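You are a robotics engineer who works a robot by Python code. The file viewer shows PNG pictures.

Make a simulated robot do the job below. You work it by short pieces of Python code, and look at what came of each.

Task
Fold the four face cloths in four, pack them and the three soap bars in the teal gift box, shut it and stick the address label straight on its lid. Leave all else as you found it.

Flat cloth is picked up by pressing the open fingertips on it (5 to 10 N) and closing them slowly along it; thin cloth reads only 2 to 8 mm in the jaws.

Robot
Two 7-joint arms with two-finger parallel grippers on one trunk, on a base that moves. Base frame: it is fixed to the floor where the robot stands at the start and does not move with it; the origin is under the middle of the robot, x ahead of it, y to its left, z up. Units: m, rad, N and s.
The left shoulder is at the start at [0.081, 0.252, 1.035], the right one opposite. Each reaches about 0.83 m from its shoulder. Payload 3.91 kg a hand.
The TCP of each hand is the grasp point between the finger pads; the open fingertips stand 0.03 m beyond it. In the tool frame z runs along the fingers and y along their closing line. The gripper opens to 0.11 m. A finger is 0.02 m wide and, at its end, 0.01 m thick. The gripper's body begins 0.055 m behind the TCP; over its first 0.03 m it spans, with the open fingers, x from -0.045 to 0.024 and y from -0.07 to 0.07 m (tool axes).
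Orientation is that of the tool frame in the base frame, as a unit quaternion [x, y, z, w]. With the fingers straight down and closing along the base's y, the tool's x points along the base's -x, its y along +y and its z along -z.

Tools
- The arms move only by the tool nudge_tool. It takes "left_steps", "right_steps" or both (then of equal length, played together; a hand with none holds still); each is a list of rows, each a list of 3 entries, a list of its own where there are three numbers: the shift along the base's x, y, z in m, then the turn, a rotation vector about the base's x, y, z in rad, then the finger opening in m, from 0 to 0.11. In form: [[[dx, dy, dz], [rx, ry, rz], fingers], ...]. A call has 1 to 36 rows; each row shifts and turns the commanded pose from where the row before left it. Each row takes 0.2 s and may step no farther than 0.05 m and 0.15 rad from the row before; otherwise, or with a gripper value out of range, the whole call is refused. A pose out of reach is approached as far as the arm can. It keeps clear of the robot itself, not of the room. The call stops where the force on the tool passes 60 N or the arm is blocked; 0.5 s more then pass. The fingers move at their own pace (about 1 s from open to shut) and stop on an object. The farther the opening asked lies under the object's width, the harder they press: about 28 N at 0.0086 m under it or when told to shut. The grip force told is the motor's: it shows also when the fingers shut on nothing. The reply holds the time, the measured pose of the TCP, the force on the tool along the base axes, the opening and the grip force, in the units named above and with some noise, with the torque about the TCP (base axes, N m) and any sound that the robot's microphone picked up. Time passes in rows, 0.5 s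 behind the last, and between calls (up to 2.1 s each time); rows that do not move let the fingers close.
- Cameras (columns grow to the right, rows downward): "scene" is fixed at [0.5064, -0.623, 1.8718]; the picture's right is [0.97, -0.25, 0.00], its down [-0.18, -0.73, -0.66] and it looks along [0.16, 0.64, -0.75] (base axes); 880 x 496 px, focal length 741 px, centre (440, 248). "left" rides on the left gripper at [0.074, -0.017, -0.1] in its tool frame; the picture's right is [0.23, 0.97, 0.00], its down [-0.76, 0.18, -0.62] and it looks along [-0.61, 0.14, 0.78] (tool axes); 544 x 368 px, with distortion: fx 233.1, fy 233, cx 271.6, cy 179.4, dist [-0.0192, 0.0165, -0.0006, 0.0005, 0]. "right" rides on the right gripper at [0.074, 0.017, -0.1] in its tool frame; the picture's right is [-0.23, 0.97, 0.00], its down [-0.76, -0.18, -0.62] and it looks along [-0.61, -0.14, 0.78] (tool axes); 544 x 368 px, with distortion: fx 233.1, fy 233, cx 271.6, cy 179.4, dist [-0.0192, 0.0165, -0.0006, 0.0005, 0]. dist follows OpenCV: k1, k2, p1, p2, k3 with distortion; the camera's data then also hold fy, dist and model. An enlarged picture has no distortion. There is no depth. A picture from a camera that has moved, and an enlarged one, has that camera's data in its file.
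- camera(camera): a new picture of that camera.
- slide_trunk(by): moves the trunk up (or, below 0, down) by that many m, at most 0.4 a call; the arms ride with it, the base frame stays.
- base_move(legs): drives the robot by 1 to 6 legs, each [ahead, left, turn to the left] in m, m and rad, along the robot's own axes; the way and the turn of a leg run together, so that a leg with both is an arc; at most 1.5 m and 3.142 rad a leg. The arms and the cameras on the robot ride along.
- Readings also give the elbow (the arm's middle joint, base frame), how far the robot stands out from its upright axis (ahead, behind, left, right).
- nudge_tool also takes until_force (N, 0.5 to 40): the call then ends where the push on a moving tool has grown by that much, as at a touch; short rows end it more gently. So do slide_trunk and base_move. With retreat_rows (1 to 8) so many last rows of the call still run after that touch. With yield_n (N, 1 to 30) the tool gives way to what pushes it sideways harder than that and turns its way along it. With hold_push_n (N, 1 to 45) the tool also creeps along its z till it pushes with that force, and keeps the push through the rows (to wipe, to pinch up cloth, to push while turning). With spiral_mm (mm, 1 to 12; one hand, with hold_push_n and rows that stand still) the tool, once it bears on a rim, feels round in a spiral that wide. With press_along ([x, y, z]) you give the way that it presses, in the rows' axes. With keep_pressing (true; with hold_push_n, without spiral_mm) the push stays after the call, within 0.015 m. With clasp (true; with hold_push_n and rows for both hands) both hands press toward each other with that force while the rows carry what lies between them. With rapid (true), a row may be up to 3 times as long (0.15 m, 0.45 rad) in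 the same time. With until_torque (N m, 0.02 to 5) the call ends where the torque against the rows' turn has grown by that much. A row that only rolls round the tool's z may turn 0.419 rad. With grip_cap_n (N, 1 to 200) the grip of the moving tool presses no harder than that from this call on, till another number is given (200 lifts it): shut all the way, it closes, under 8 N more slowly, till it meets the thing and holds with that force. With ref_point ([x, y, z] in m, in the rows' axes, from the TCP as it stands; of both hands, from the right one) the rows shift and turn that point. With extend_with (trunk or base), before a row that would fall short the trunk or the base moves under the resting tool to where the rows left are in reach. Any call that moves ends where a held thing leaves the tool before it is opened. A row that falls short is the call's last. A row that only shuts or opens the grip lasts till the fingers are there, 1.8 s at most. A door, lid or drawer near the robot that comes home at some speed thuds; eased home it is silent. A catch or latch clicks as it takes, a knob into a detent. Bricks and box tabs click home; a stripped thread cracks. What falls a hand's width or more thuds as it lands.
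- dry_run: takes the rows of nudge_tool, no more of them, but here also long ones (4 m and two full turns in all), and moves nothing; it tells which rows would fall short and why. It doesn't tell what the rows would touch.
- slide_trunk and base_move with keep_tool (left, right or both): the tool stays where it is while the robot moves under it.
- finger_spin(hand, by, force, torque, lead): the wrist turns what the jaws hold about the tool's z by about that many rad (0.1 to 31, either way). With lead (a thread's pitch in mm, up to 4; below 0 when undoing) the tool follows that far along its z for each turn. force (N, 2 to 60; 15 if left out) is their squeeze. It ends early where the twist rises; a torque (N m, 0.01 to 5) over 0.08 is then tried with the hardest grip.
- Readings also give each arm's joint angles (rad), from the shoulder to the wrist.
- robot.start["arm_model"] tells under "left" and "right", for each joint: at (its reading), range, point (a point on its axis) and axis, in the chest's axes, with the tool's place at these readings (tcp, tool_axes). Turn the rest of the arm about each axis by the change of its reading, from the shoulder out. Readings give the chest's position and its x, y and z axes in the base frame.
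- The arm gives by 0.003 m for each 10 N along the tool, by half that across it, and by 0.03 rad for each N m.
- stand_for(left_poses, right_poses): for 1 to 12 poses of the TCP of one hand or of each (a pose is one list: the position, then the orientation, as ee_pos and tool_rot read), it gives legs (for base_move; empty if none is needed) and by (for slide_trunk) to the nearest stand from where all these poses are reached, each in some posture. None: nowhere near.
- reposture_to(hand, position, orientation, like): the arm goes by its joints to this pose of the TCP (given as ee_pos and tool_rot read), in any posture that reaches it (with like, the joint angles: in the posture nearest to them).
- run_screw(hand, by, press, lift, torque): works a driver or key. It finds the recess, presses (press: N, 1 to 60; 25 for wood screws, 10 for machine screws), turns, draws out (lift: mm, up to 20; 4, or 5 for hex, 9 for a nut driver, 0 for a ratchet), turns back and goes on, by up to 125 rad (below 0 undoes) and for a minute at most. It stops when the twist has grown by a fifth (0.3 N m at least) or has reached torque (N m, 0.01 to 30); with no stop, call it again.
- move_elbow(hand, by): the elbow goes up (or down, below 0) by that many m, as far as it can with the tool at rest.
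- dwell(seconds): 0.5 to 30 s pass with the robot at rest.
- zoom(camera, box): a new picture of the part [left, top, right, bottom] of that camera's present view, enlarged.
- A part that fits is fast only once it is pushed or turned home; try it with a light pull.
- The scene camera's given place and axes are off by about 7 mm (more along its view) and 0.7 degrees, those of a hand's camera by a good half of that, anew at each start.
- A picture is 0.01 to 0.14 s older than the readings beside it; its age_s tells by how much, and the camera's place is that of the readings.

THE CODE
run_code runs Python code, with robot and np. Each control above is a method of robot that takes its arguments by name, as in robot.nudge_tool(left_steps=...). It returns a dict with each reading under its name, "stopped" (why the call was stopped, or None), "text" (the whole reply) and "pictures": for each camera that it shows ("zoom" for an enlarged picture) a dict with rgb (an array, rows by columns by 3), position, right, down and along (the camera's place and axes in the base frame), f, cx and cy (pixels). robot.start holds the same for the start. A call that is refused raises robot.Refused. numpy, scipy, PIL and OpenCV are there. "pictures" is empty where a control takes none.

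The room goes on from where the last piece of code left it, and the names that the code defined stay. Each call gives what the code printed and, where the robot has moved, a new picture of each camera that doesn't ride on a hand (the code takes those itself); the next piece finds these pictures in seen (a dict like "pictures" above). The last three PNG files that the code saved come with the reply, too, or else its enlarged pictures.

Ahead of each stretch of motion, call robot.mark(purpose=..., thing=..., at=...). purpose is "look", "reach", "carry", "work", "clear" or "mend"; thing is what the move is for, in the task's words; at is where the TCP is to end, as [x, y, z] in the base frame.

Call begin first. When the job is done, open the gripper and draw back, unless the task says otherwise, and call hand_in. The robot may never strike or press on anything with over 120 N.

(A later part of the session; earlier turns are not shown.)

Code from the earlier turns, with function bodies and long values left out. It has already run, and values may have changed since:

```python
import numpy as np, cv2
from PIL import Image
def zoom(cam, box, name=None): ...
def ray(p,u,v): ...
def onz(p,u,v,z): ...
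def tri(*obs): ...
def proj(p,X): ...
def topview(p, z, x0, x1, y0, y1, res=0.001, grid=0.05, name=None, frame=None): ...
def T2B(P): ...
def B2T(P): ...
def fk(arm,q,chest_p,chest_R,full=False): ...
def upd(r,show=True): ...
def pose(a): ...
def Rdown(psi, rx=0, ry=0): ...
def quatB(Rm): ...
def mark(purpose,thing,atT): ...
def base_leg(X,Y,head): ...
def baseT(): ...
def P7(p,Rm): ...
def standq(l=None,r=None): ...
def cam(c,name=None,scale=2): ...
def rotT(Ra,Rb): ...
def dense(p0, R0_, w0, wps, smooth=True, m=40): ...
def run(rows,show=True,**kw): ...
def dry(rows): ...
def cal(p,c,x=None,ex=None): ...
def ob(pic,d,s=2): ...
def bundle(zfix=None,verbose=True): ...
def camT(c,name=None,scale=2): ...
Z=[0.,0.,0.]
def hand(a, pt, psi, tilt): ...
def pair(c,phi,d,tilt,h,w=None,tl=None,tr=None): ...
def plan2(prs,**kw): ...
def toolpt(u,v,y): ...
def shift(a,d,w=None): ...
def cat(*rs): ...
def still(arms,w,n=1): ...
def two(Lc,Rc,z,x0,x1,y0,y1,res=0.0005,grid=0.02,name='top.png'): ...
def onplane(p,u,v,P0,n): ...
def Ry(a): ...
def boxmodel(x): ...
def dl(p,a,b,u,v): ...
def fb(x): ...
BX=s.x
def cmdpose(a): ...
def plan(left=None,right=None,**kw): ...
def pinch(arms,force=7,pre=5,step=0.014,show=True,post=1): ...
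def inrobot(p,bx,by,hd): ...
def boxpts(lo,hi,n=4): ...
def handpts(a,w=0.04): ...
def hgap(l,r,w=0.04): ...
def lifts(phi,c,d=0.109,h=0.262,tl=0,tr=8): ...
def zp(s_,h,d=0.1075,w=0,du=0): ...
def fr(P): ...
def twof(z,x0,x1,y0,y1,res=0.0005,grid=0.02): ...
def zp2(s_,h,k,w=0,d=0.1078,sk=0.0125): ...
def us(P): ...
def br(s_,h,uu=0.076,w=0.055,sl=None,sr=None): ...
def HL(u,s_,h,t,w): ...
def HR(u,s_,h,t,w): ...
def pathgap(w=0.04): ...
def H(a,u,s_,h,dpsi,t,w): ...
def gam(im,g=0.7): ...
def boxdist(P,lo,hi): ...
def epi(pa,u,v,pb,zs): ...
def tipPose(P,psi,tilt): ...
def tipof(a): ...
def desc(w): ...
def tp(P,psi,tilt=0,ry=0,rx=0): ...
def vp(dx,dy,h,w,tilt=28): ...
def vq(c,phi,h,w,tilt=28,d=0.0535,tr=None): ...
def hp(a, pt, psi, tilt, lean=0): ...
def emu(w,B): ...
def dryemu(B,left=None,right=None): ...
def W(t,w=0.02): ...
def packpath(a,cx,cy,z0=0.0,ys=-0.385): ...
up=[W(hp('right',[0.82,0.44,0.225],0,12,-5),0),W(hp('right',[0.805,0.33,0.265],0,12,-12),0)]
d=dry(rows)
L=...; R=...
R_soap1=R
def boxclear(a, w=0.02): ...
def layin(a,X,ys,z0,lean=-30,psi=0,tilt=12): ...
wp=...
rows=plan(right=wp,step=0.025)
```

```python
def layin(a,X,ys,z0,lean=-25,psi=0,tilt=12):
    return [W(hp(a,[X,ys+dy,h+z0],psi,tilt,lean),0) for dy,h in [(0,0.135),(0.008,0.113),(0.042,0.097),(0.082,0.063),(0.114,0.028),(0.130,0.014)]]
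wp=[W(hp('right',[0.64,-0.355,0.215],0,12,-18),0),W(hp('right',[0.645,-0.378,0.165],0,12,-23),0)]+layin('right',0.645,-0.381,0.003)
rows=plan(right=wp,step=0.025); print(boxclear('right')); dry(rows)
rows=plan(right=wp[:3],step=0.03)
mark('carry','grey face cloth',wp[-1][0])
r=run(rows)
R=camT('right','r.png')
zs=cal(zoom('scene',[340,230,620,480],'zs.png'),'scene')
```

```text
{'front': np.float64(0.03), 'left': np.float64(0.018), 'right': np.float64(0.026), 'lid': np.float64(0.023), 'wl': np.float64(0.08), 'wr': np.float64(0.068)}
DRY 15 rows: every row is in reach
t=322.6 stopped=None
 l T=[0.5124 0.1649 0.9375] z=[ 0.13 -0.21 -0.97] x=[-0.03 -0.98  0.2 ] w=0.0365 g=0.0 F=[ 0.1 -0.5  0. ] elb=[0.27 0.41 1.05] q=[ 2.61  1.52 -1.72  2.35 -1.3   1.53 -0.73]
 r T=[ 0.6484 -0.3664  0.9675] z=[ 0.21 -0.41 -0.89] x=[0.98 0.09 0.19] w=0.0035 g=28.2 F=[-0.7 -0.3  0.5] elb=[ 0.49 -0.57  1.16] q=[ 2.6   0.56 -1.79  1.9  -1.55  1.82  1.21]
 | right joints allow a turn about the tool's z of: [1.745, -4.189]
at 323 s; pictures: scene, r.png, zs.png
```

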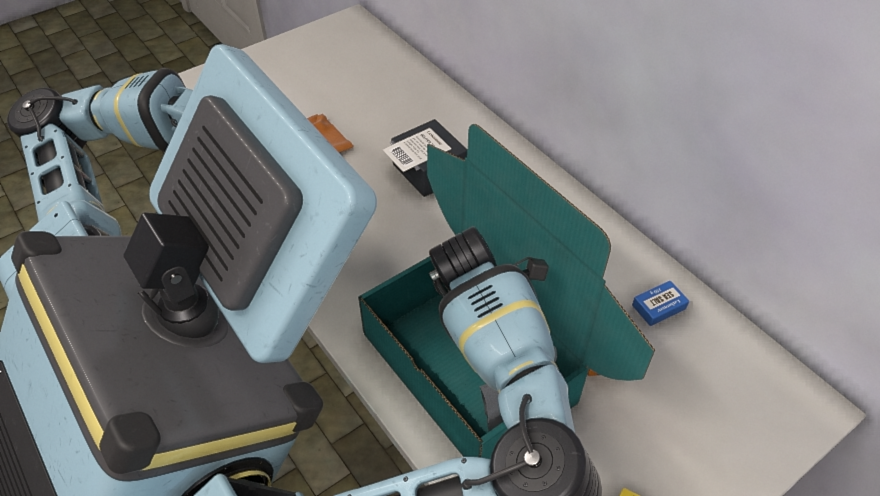

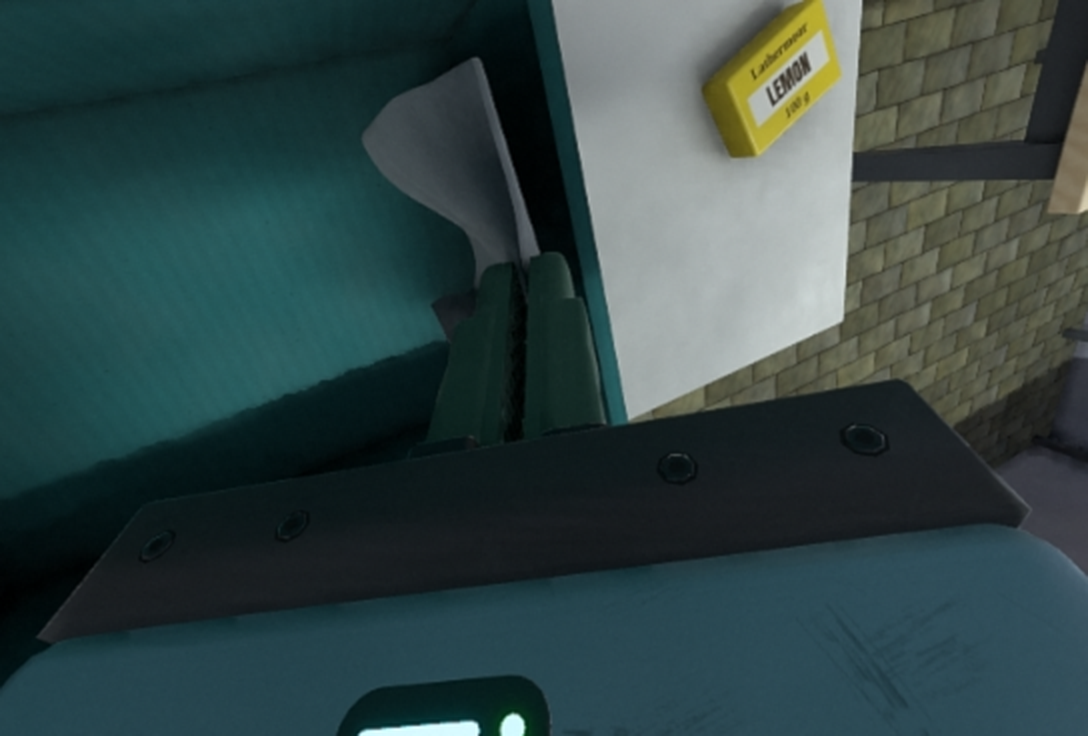

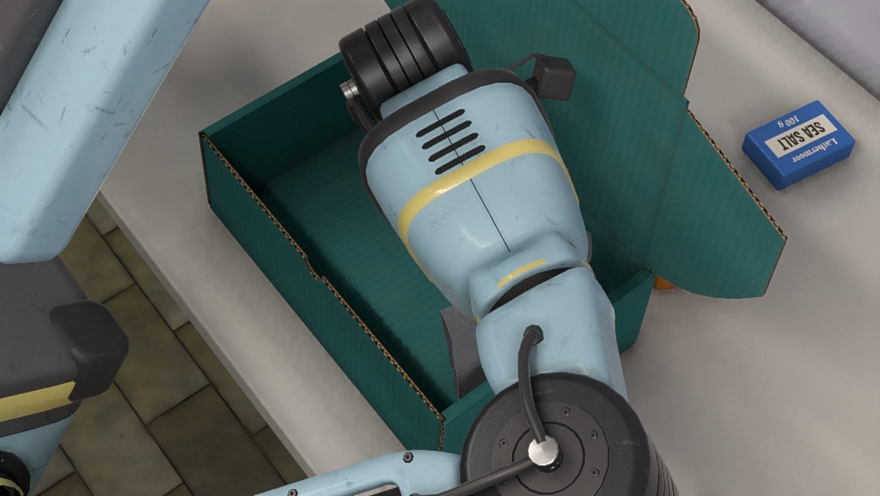

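```python
R_soap2=R
print(tipof('right'))
for nm,uv in [('far top',(475,58)),('a',(395,97)),('far bot',(362,138)),('b',(400,190)),('mid',(470,232)),('near',(432,303))]:
    print(nm,[np.round(onz(R,uv[0]/2,uv[1]/2,z),3).tolist() for z in (0.945,0.87,0.82)])
z1=cal(zoom('right',[160,10,300,190],'zr.png'),'right')
im=np.array(Image.open('zr.png').convert('RGB')); Image.fromarray(np.clip((im/255.)**0.55*255,0,255).astype(np.uint8)).resize((im.shape[1]*2,im.shape[0]*2)).save('zr.png')
```

```text
[ 0.6548 -0.3787  0.9409]
far top [[0.716, -0.378, 0.945], [0.728, -0.401, 0.87], [0.735, -0.416, 0.82]]
a [[0.712, -0.356, 0.945], [0.72, -0.366, 0.87], [0.726, -0.373, 0.82]]
far bot [[0.705, -0.345, 0.945], [0.709, -0.349, 0.87], [0.713, -0.352, 0.82]]
b [[0.691, -0.35, 0.945], [0.688, -0.357, 0.87], [0.686, -0.361, 0.82]]
mid [[0.676, -0.365, 0.945], [0.664, -0.38, 0.87], [0.657, -0.39, 0.82]]
near [[0.66, -0.348, 0.945], [0.64, -0.354, 0.87], [0.626, -0.358, 0.82]]
at 324 s; pictures: zr.png
```

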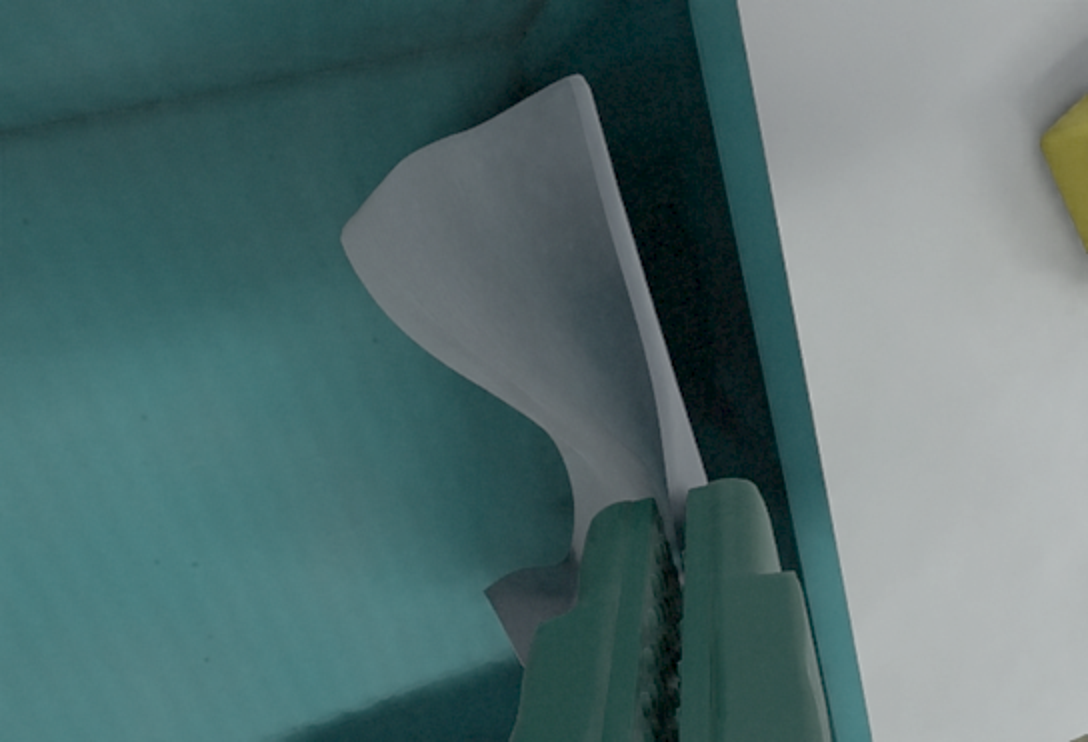

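```python
wp=[W(hp('right',[0.645,-0.388,0.142],0,12,2),0)]
rows=plan(right=wp,step=0.03,rstep=0.12); print(boxclear('right'))
mark('carry','grey face cloth',wp[-1][0])
r=run(rows)
R=camT('right','r.png')
z1=cal(zoom('right',[160,10,320,190],'zr.png'),'right')
def bright(fn,g=0.55,s=2):
    im=np.array(Image.open(fn).convert('RGB')); Image.fromarray(np.clip((im/255.)**g*255,0,255).astype(np.uint8)).resize((im.shape[1]*s,im.shape[0]*s)).save(fn)
bright('zr.png')
```

```text
{'front': np.float64(0.093), 'left': np.float64(0.185), 'right': np.float64(0.033), 'lid': np.float64(0.023), 'wl': np.float64(0.17), 'wr': np.float64(0.038)}
t=325.6 stopped=None
 l T=[0.5125 0.165  0.9375] z=[ 0.13 -0.21 -0.97] x=[-0.03 -0.98  0.2 ] w=0.0365 g=0.0 F=[ 0.1 -0.5  0. ] elb=[0.27 0.41 1.05] q=[ 2.61  1.52 -1.72  2.35 -1.3   1.53 -0.73]
 r T=[ 0.6487 -0.3884  0.975 ] z=[ 0.21  0.03 -0.98] x=[ 0.98 -0.    0.21] w=0.0035 g=28.2 F=[-0.7 -0.2 -0.1] elb=[ 0.45 -0.65  1.12] q=[ 2.52  0.85 -1.63  1.96 -1.45  1.56  1.1 ]
 | right joints allow a turn about the tool's z of: [1.92, -4.014]
at 326 s; pictures: scene, r.png, zr.png
```

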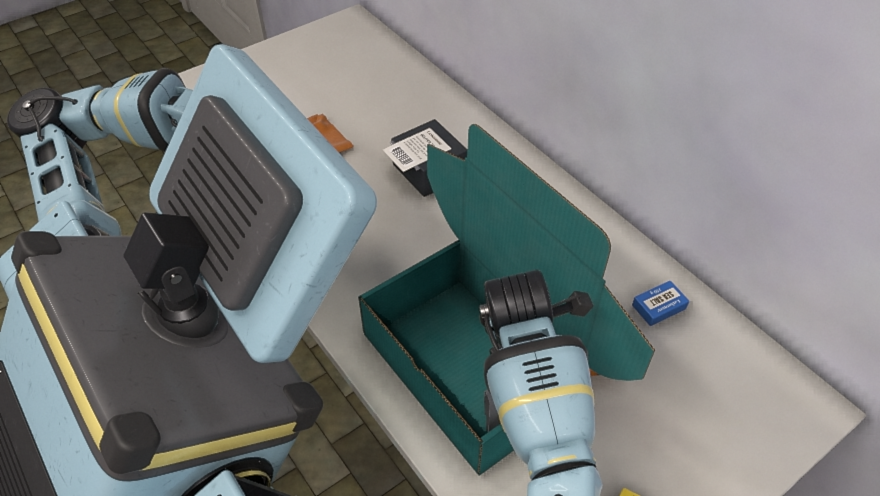

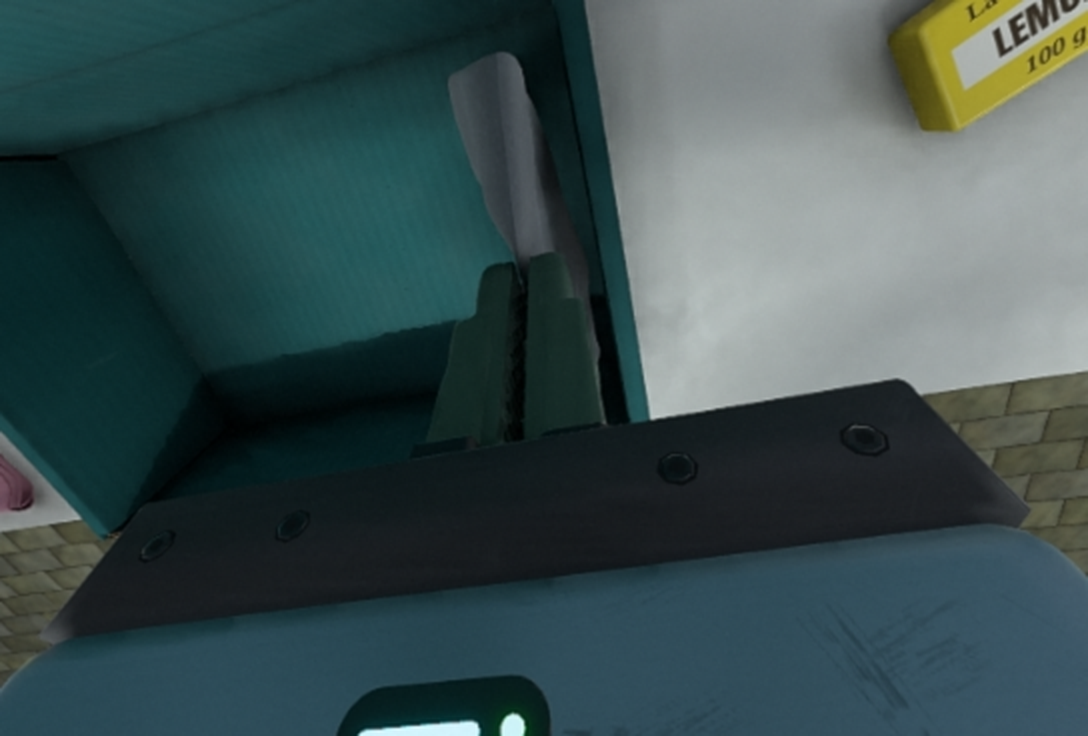

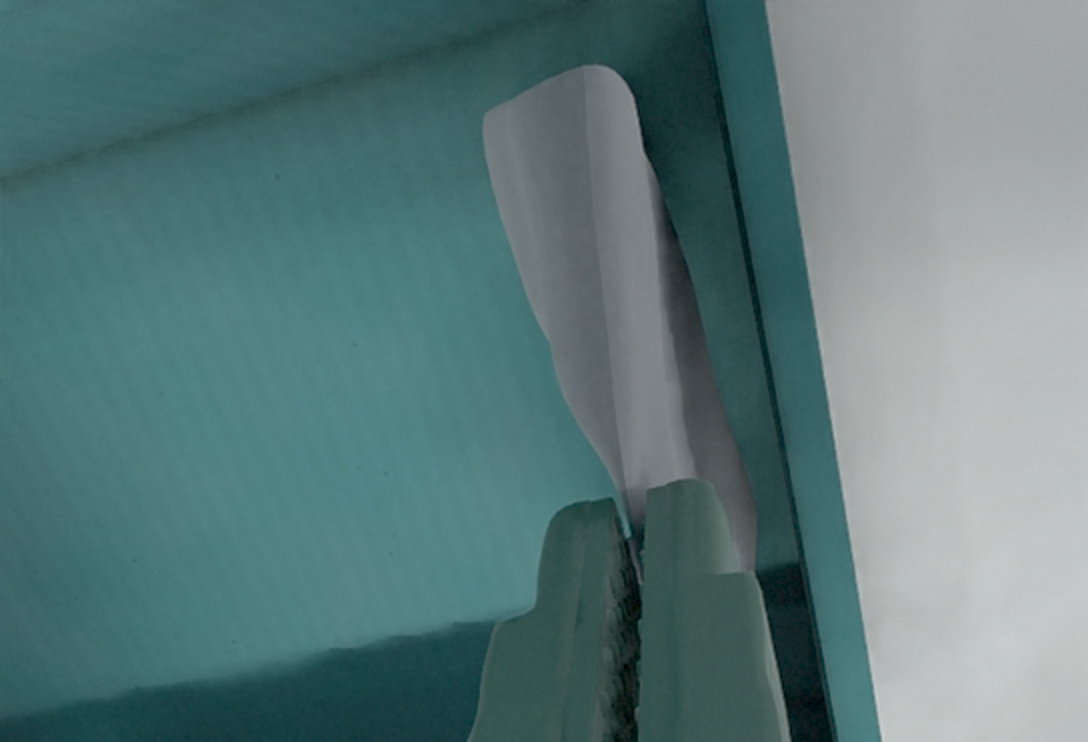

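```python
PROF=[(0.006,0.122,2),(0.023,0.112,2),(0.056,0.093,-2),(0.093,0.062,-10),(0.125,0.028,-19),(0.142,0.014,-25)]
def layin(a,X,ys,z0,psi=0,tilt=12,prof=None):
    return [W(hp(a,[X,ys+dy,h+z0],psi,tilt,ln),0) for dy,h,ln in (prof or PROF)]
wp=layin('right',0.645,-0.388,0.003)
rows=plan(right=wp,step=0.02); print(boxclear('right'))
mark('carry','grey face cloth',wp[-1][0])
r=run(rows)
R=camT('right','r.png'); bright('r.png',0.6,1)
Image.fromarray(np.clip((topview(R,0.81,0.54,0.77,-0.43,-0.18,res=0.0004,grid=0.02)/255.)**0.6*255,0,255).astype(np.uint8)).save('top.png')
```

```text
{'front': np.float64(0.03), 'left': np.float64(0.013), 'right': np.float64(0.018), 'lid': np.float64(0.022), 'wl': np.float64(0.076), 'wr': np.float64(0.029)}
t=328.8 stopped=None
 l T=[0.5124 0.1646 0.9377] z=[ 0.13 -0.21 -0.97] x=[-0.03 -0.98  0.2 ] w=0.0365 g=0.1 F=[-0.1 -0.4  0.1] elb=[0.27 0.41 1.05] q=[ 2.61  1.52 -1.71  2.35 -1.3   1.53 -0.73]
 r T=[ 0.6479 -0.233   0.8465] z=[ 0.2  -0.41 -0.89] x=[0.98 0.09 0.19] w=0.0035 g=27.6 F=[-0.7 -0.1  0.5] elb=[ 0.55 -0.45  1.1 ] q=[ 2.38  0.15 -1.88  1.69 -1.63  1.68  1.45]
 | right joints allow a turn about the tool's z of: [1.571, -4.363]
at 329 s; pictures: scene, r.png, top.png
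```

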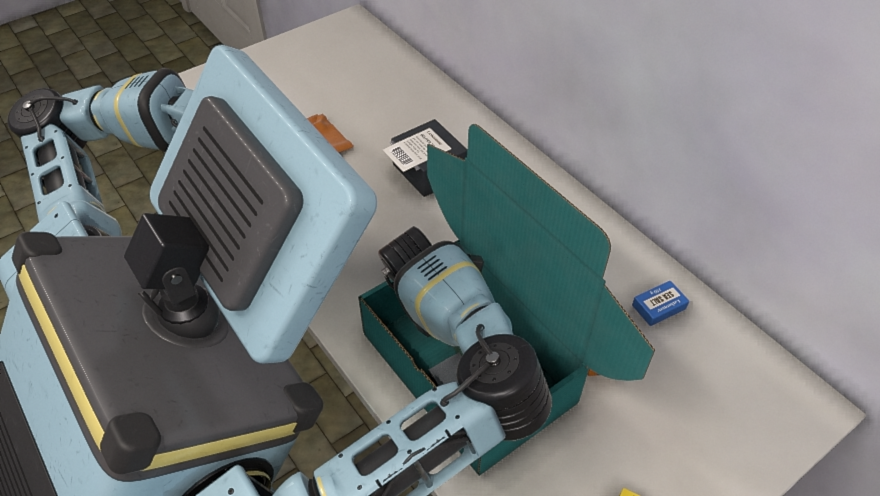

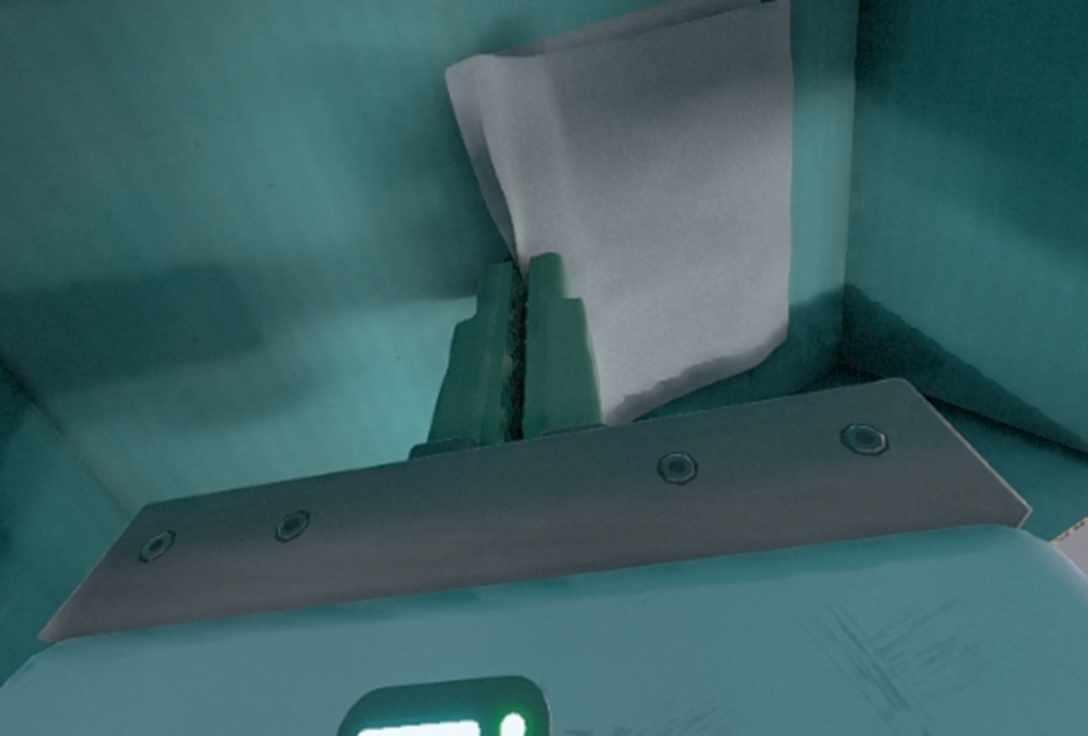

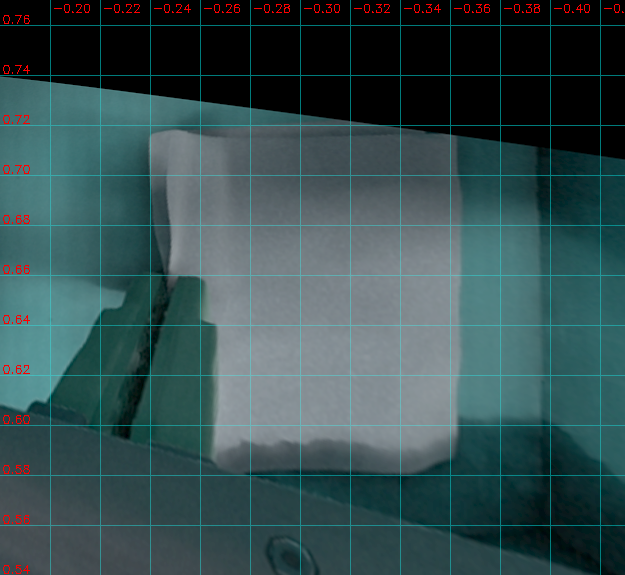

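```python
a=topview(R_soap1,0.83,0.62,0.80,-0.72,-0.52,res=0.0004,grid=0.02); b=topview(R_soap2,0.83,0.62,0.80,-0.72,-0.52,res=0.0004,grid=0.02)
Image.fromarray(np.hstack([a,b])).save('top.png')
for uv in [(722,70),(818,-2),(841,72),(756,156)]: print(np.round(onz(R_soap2,uv[0]/2,uv[1]/2,0.83),4))
for uv in [(703,88),(731,156)]: print(np.round(onz(R_soap2,uv[0]/2,uv[1]/2,0.80),4))
z1=cal(zoom('right',[290,0,440,200],'zr.png'),'right'); bright('zr.png')
```

```text
[ 0.7052 -0.5547  0.83  ]
[ 0.7299 -0.6258  0.83  ]
[ 0.6884 -0.6475  0.83  ]
[ 0.6537 -0.578   0.83  ]
[ 0.6988 -0.5654  0.8   ]
[ 0.6534 -0.5851  0.8   ]
at 329 s; pictures: top.png, zr.png
```

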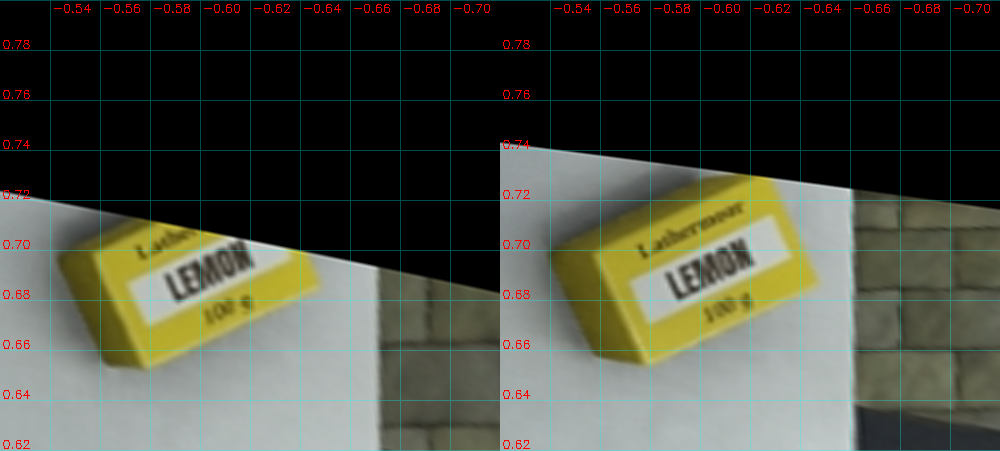

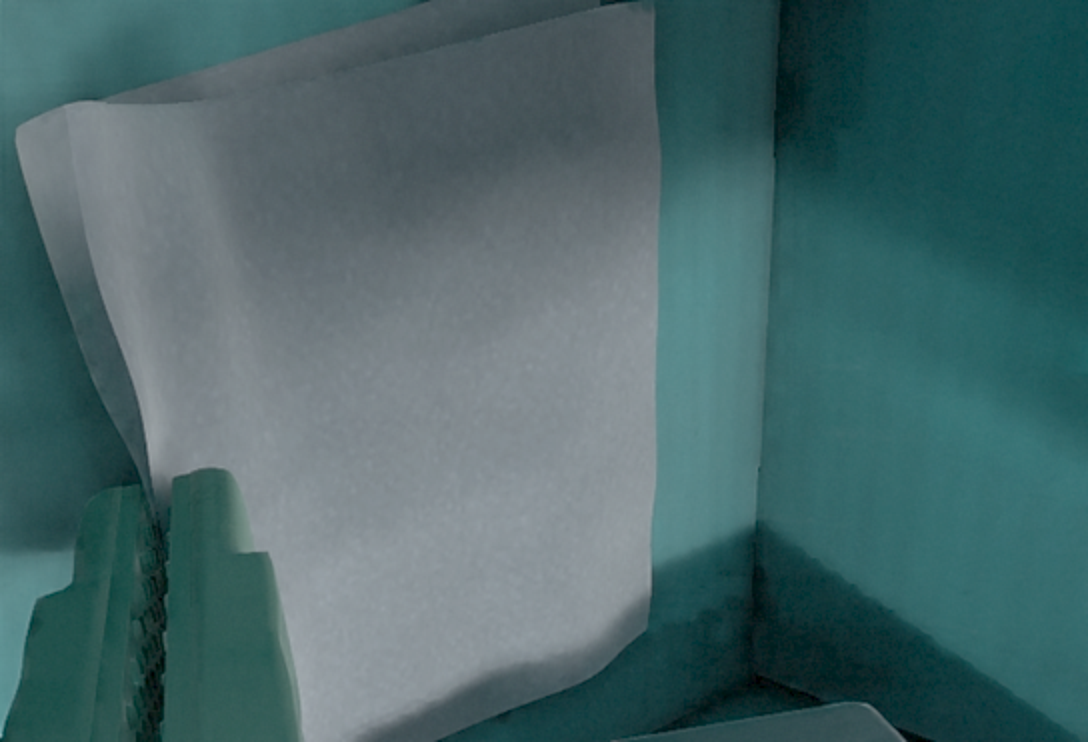

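```python
Rw7=[W(hp('right',[0.645,-0.237,0.032],0,12,-24),0.026),W(hp('right',[0.64,-0.235,0.085],0,12,-15),0.036),W(hp('right',[0.63,-0.30,0.155],0,12,-3),0.05),W(hp('right',[0.62,-0.45,0.165],10,12,0),0.07),W(hp('right',[0.645,-0.62,0.12],26,12,0),0.10)]
pl,Rl=pose('left')
Lw7=[(pl,Rl,0.036),(pl,Rl,0.036),W(hp('left',[0.509,0.178,0.06],-91,12,9),0.036),W(hp('left',[0.509,0.18,0.025],-91,12,10),0.036),W(hp('left',[0.509,0.18,0.009],-91,12,10),0.036)]
pp=plan(left=Lw7,right=Rw7,step=0.042,rstep=0.14); print(boxclear('right',0.08))
rows=cat({'right_steps':[[Z,Z,0.018]],'left_steps':[[Z,Z,0.036]]},pp); d=dry(rows)
if 'every row' in d['text']:
    mark('reach','pink face cloth',Lw7[-1][0])
    r=run(rows)
    L=camT('left','l.png');R=camT('right','r.png')
    zs=cal(zoom('scene',[340,230,620,480],'zs.png'),'scene')
```

```text
{'front': np.float64(0.03), 'left': np.float64(0.013), 'right': np.float64(0.055), 'lid': np.float64(0.023), 'wl': np.float64(0.072), 'wr': np.float64(0.06)}
DRY 14 rows: every row is in reach
t=332.2 stopped=None
 l T=[0.5035 0.1768 0.8466] z=[ 0.17 -0.21 -0.96] x=[-0.06 -0.98  0.2 ] w=0.0365 g=0.0 F=[ 0.1 -0.6 -0.1] elb=[0.24 0.41 1.03] q=[ 2.42  1.63 -1.85  2.42 -1.57  1.3  -0.82]
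 r T=[ 0.6486 -0.6195  0.9516] z=[ 0.19  0.1  -0.98] x=[0.88 0.43 0.21] w=0.1004 g=0.0 F=[-0.6 -0.4  0.4] elb=[ 0.33 -0.74  1.06] q=[ 2.39  1.32 -1.54  1.74 -1.46  1.59 -0.01]
 | left joints allow a turn about the tool's z of: [2.094, -3.84] | right joints allow a turn about the tool's z of: [2.967, -2.967]
at 332 s; pictures: scene, l.png, r.png, zs.png
```

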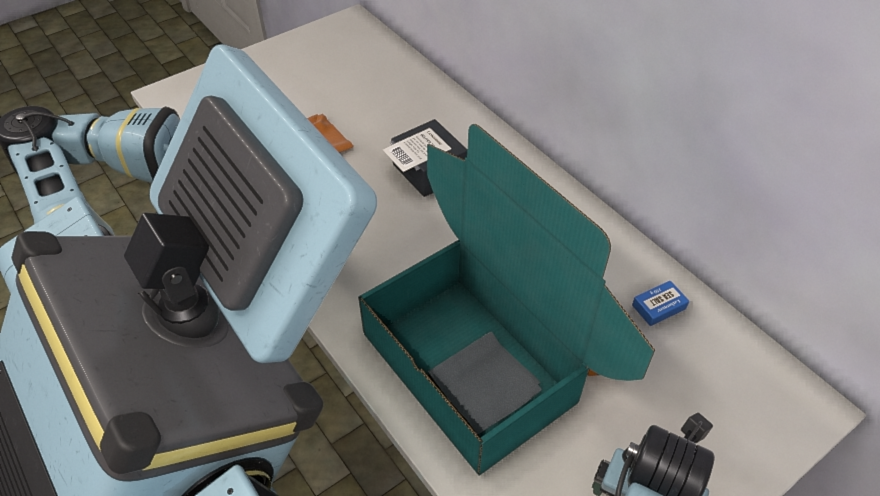

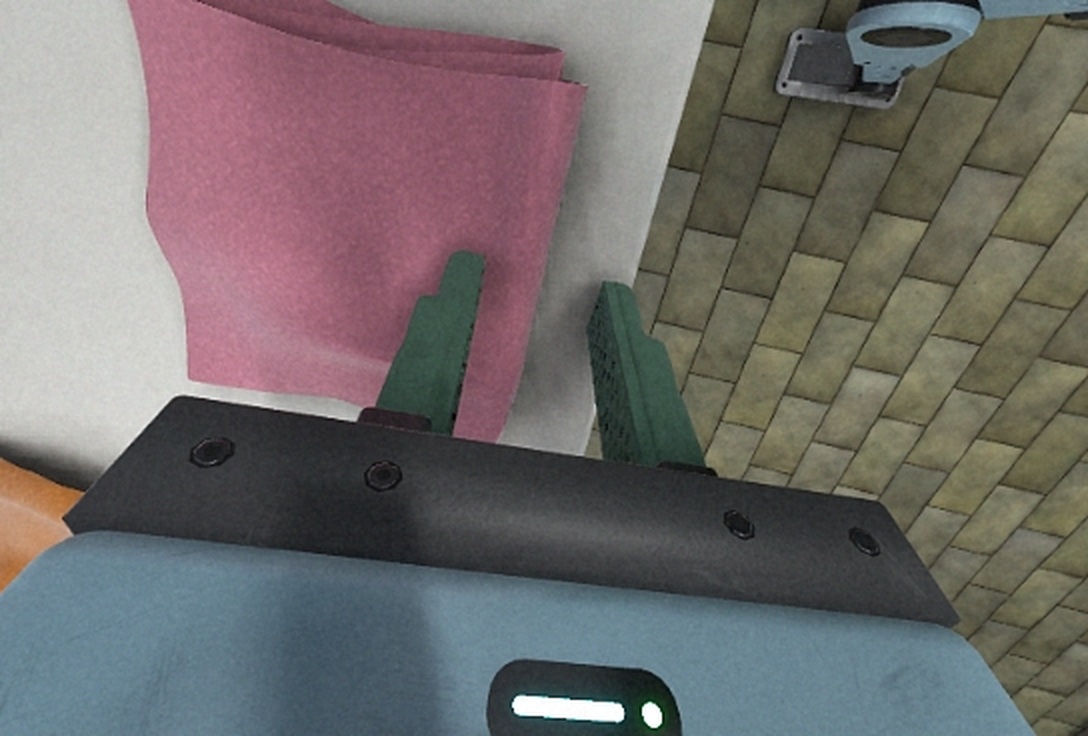

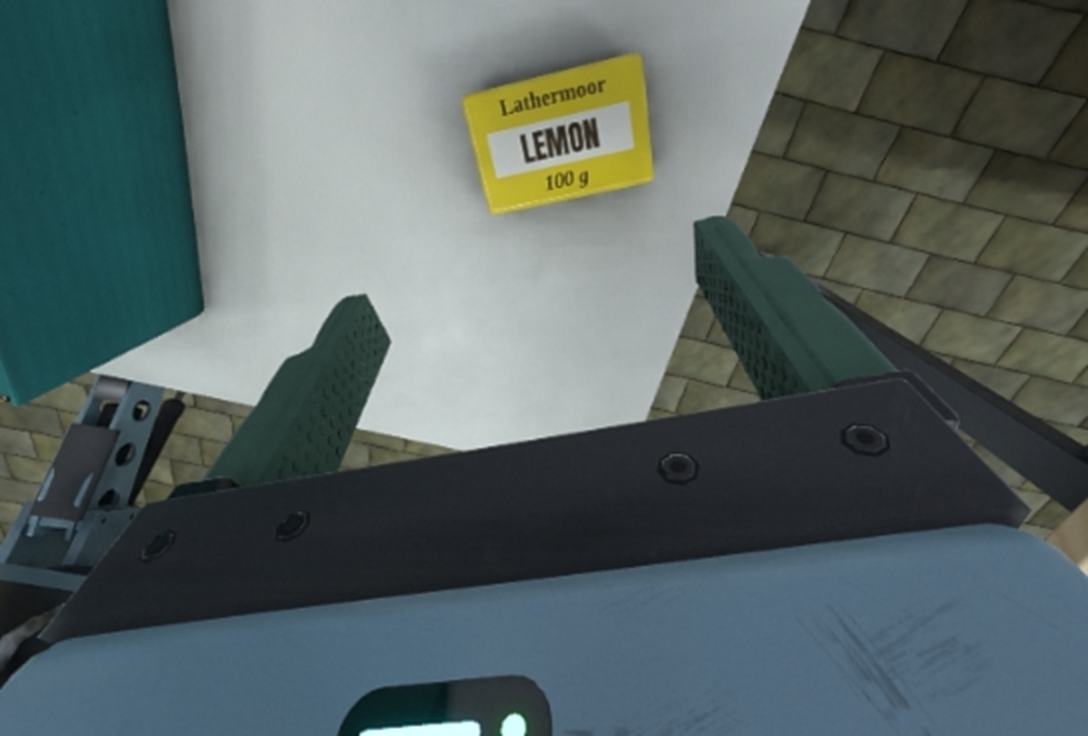

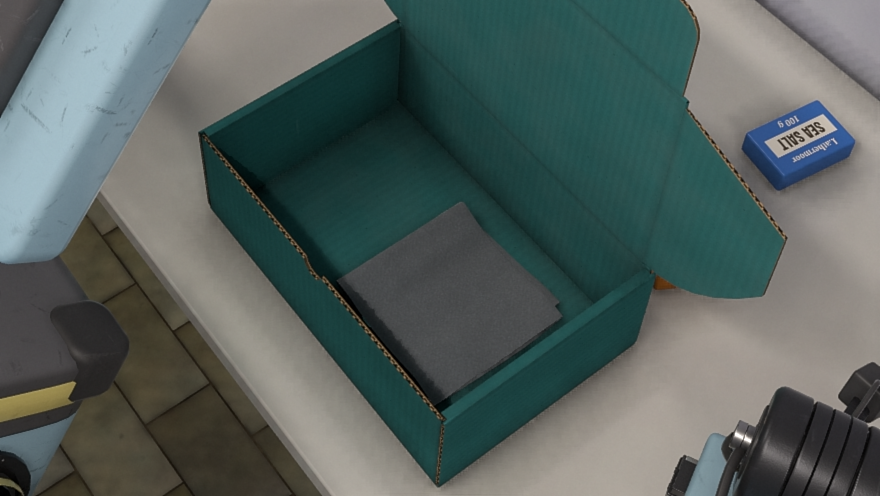

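```python
R_soap3=R
r=pinch(['left'],force=5,step=0.009)
L=camT('left','l.png')
```

```text
t=339.8 stopped=None
 l T=[0.5033 0.1769 0.8364] z=[ 0.17 -0.21 -0.96] x=[-0.05 -0.98  0.2 ] w=0.0030 g=3.4 F=[-0.1 -0.5  5.1] elb=[0.23 0.42 1.03] q=[ 2.39  1.63 -1.86  2.42 -1.6   1.27 -0.81]
 r T=[ 0.6484 -0.6189  0.9521] z=[ 0.19  0.1  -0.98] x=[0.88 0.42 0.21] w=0.1004 g=0.1 F=[-0.6 -0.2  0.6] elb=[ 0.33 -0.74  1.06] q=[ 2.39  1.31 -1.54  1.75 -1.46  1.59 -0.01]
 | left joints allow a turn about the tool's z of: [2.094, -3.665]
at 340 s; pictures: scene, l.png
```

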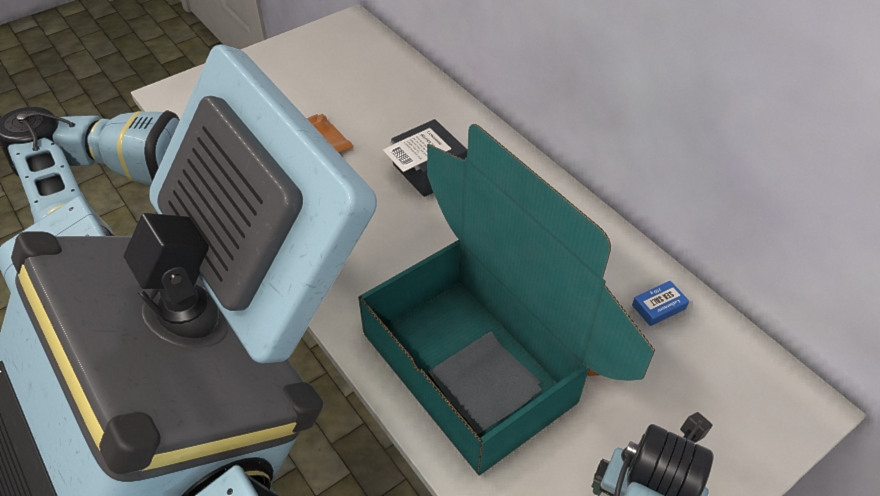

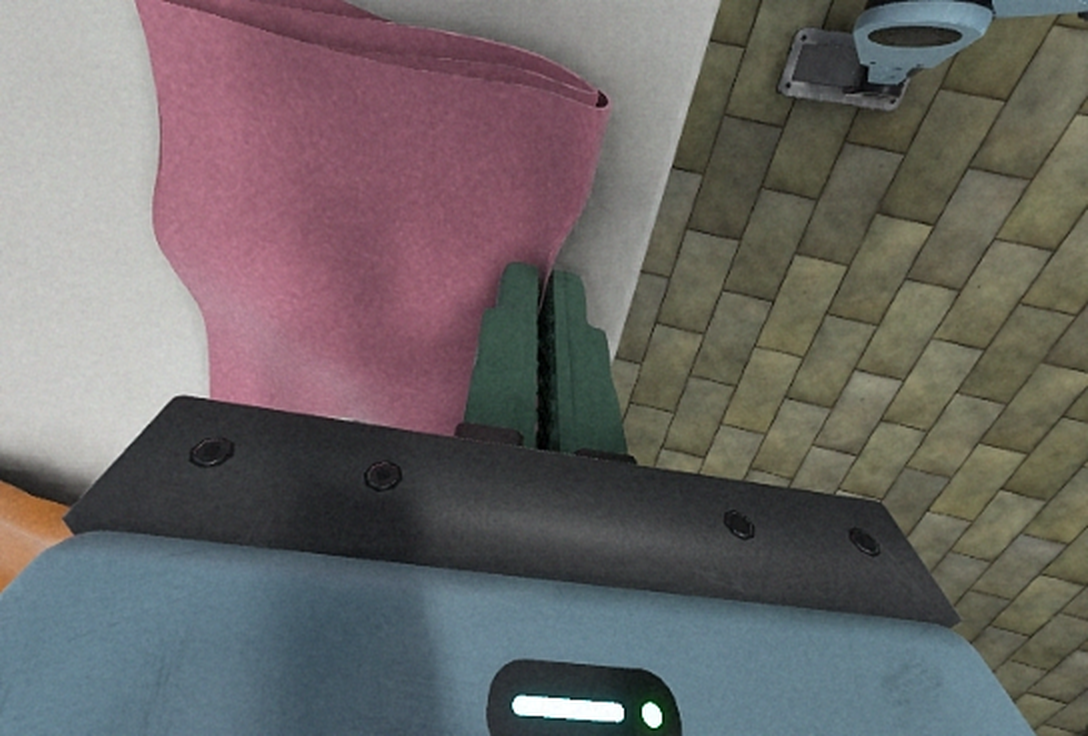

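```python
z1=cal(zoom('left',[220,20,340,190],'zl.png'),'left'); bright('zl.png',0.8,2)
z2=cal(zoom('left',[270,30,320,70],'zl2.png'),'left'); bright('zl2.png',0.8,1)
topview(L,0.808,0.46,0.68,0.06,0.28,res=0.0004,grid=0.02,name='top.png');
```

```text
at 340 s; pictures: zl.png, zl2.png, top.png
```

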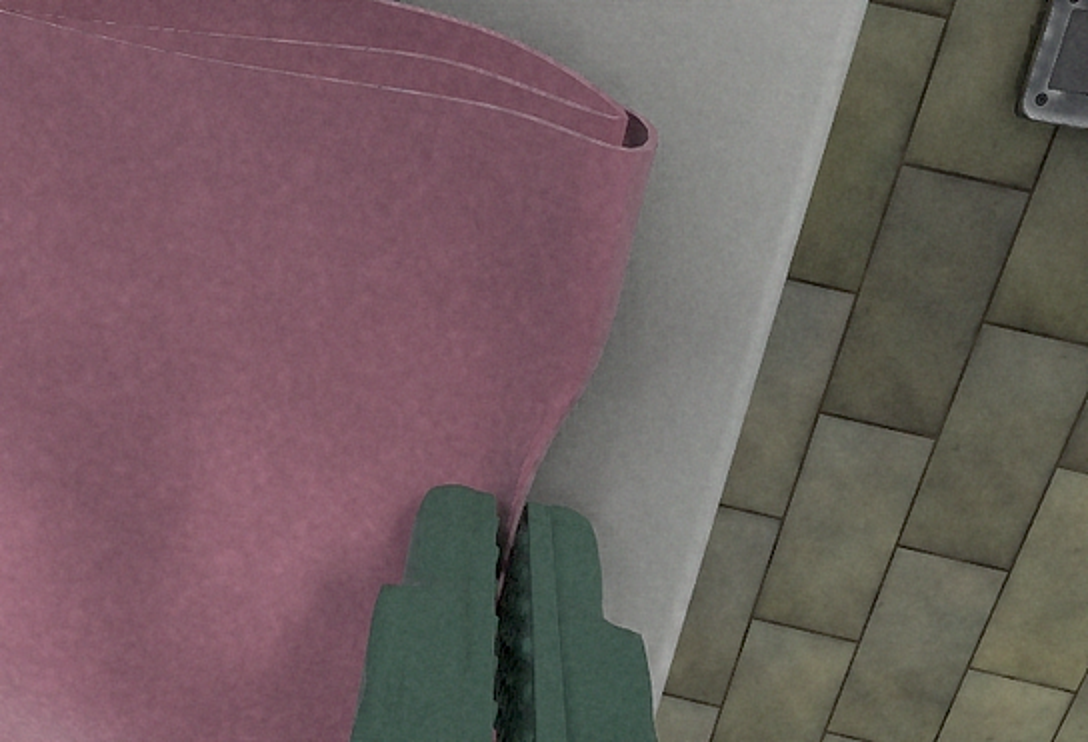

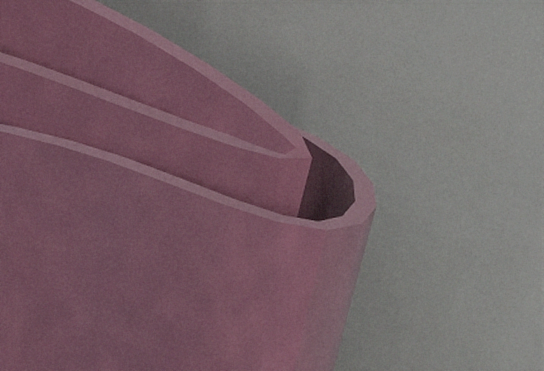

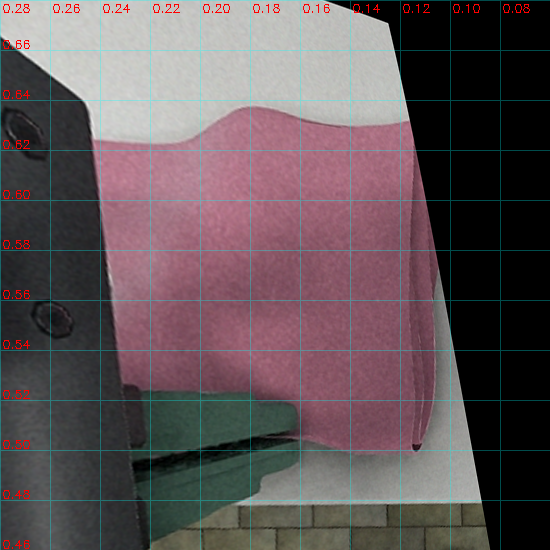

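```python
up=[W(hp('left',[0.514,0.18,0.035],-91,12,9),0),W(hp('left',[0.535,0.175,0.10],-90,12,4),0),W(hp('left',[0.555,0.16,0.16],-82,12,1),0)]
mark('carry','pink face cloth',[0.66,-0.24,0.86])
rows=plan(left=up,step=0.025); d=dry(rows)
r=run(rows)
L=camT('left','l.png')
z1=cal(zoom('left',[220,0,340,170],'zl.png'),'left'); bright('zl.png',0.8,2)
```

```text
DRY 8 rows: every row is in reach
t=341.8 stopped=None
 l T=[0.5551 0.1558 0.9993] z=[ 0.04 -0.21 -0.98] x=[ 0.13 -0.97  0.21] w=0.0022 g=28.2 F=[-0.  -0.5 -0.5] elb=[0.33 0.39 1.09] q=[ 2.64  1.3  -1.63  2.09 -1.14  1.67 -0.58]
 r T=[ 0.6488 -0.6188  0.9521] z=[ 0.19  0.1  -0.98] x=[0.88 0.42 0.21] w=0.1004 g=0.0 F=[-0.6 -0.2  0.4] elb=[ 0.33 -0.74  1.06] q=[ 2.39  1.31 -1.54  1.75 -1.46  1.6  -0.01]
 | left joints allow a turn about the tool's z of: [2.443, -3.491]
at 342 s; pictures: scene, l.png, zl.png
```

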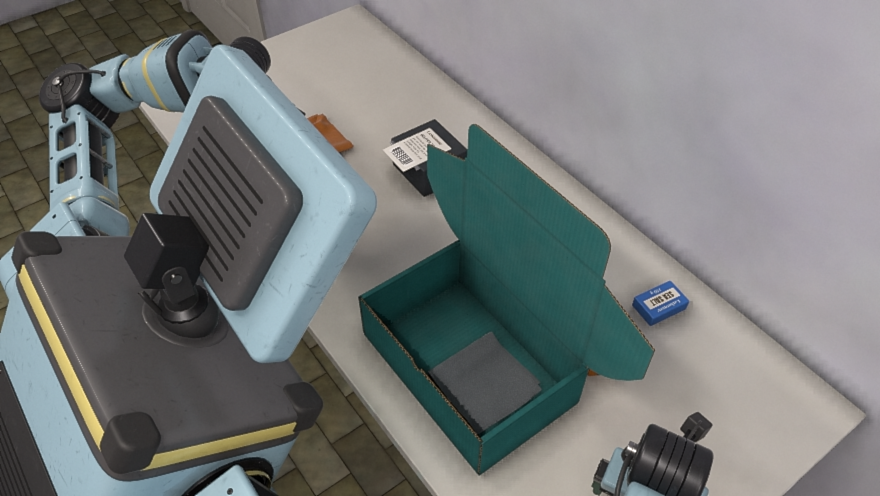

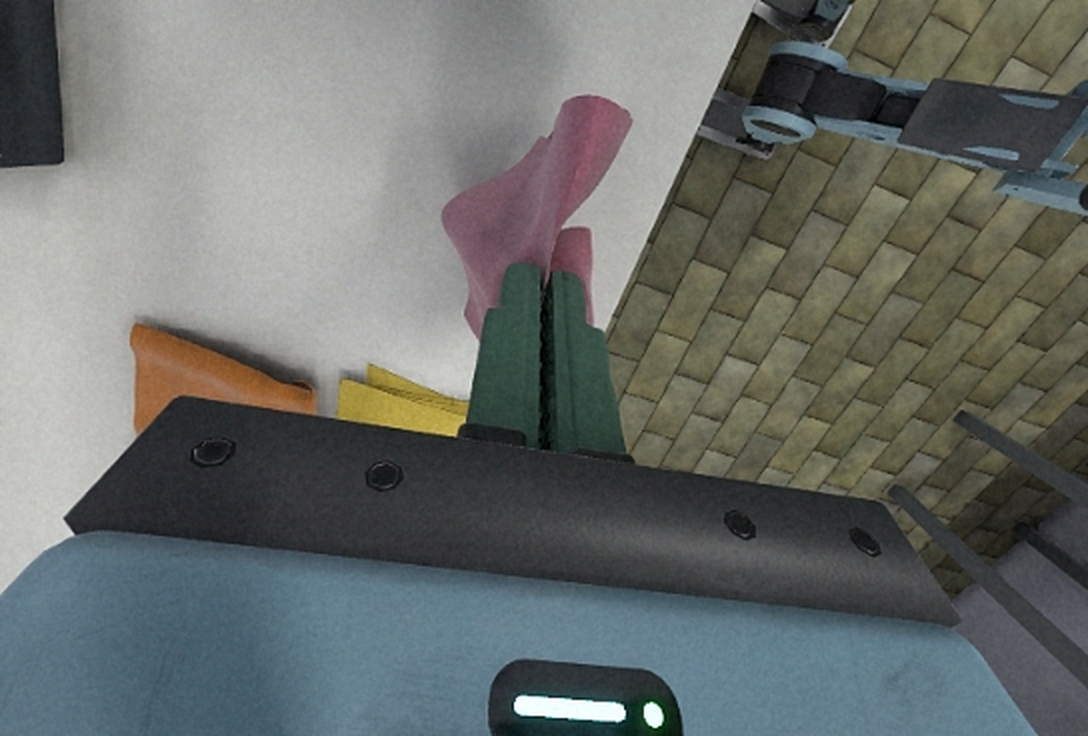

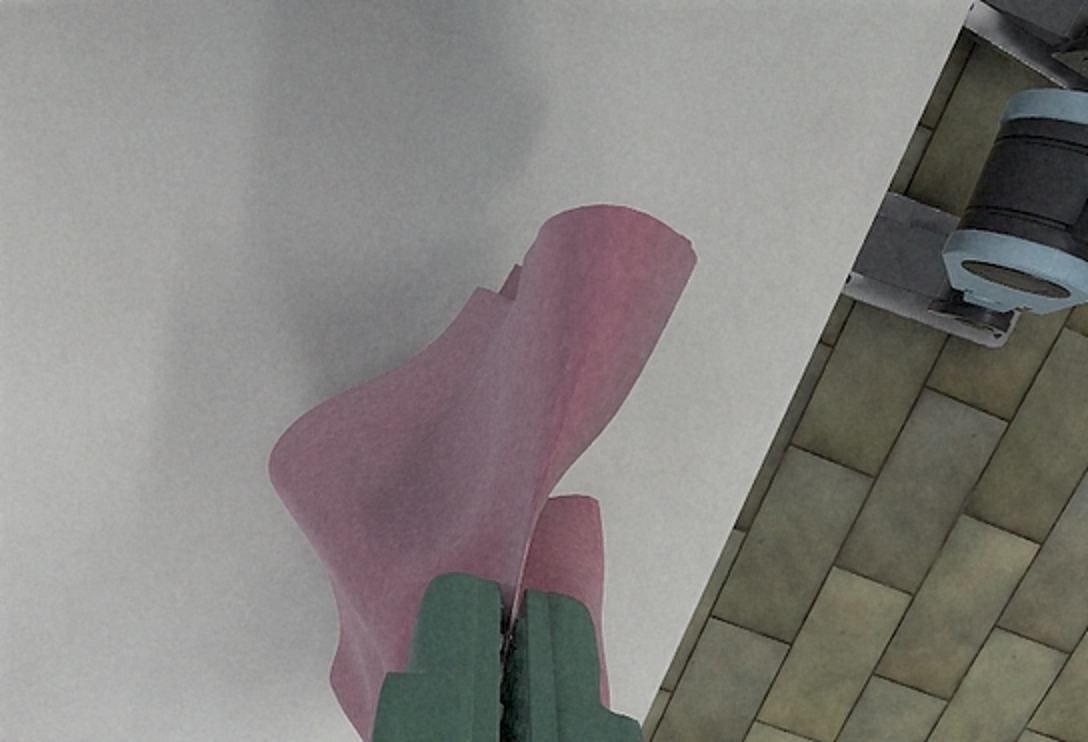

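```python
print(tipof('left'))
for nm,uv in [('crease end',(597,97)),('end right',(631,115)),('corner a',(540,139)),('bulge+X',(442,212)),('e',(466,308)),('bulge-X',(590,229)),('f',(592,300))]:
    print(nm,[np.round(onz(L,uv[0]/2,uv[1]/2,z),3).tolist() for z in (0.96,0.92,0.88,0.85)])
print(L['position'])
S=camT('scene','s.png')
```

```text
[0.5564 0.1496 0.97  ]
crease end [[0.558, 0.091, 0.96], [0.554, 0.087, 0.92], [0.55, 0.082, 0.88], [0.546, 0.079, 0.85]]
end right [[0.547, 0.091, 0.96], [0.54, 0.087, 0.92], [0.533, 0.083, 0.88], [0.527, 0.08, 0.85]]
corner a [[0.57, 0.107, 0.96], [0.568, 0.107, 0.92], [0.567, 0.107, 0.88], [0.566, 0.107, 0.85]]
bulge+X [[0.591, 0.137, 0.96], [0.595, 0.145, 0.92], [0.6, 0.153, 0.88], [0.603, 0.159, 0.85]]
e [[0.575, 0.165, 0.96], [0.575, 0.18, 0.92], [0.575, 0.195, 0.88], [0.575, 0.207, 0.85]]
bulge-X [[0.545, 0.126, 0.96], [0.538, 0.131, 0.92], [0.53, 0.136, 0.88], [0.524, 0.139, 0.85]]
f [[0.535, 0.147, 0.96], [0.525, 0.158, 0.92], [0.515, 0.169, 0.88], [0.507, 0.177, 0.85]]
[0.5744 0.1067 1.1117]
at 344 s; pictures: s.png
```

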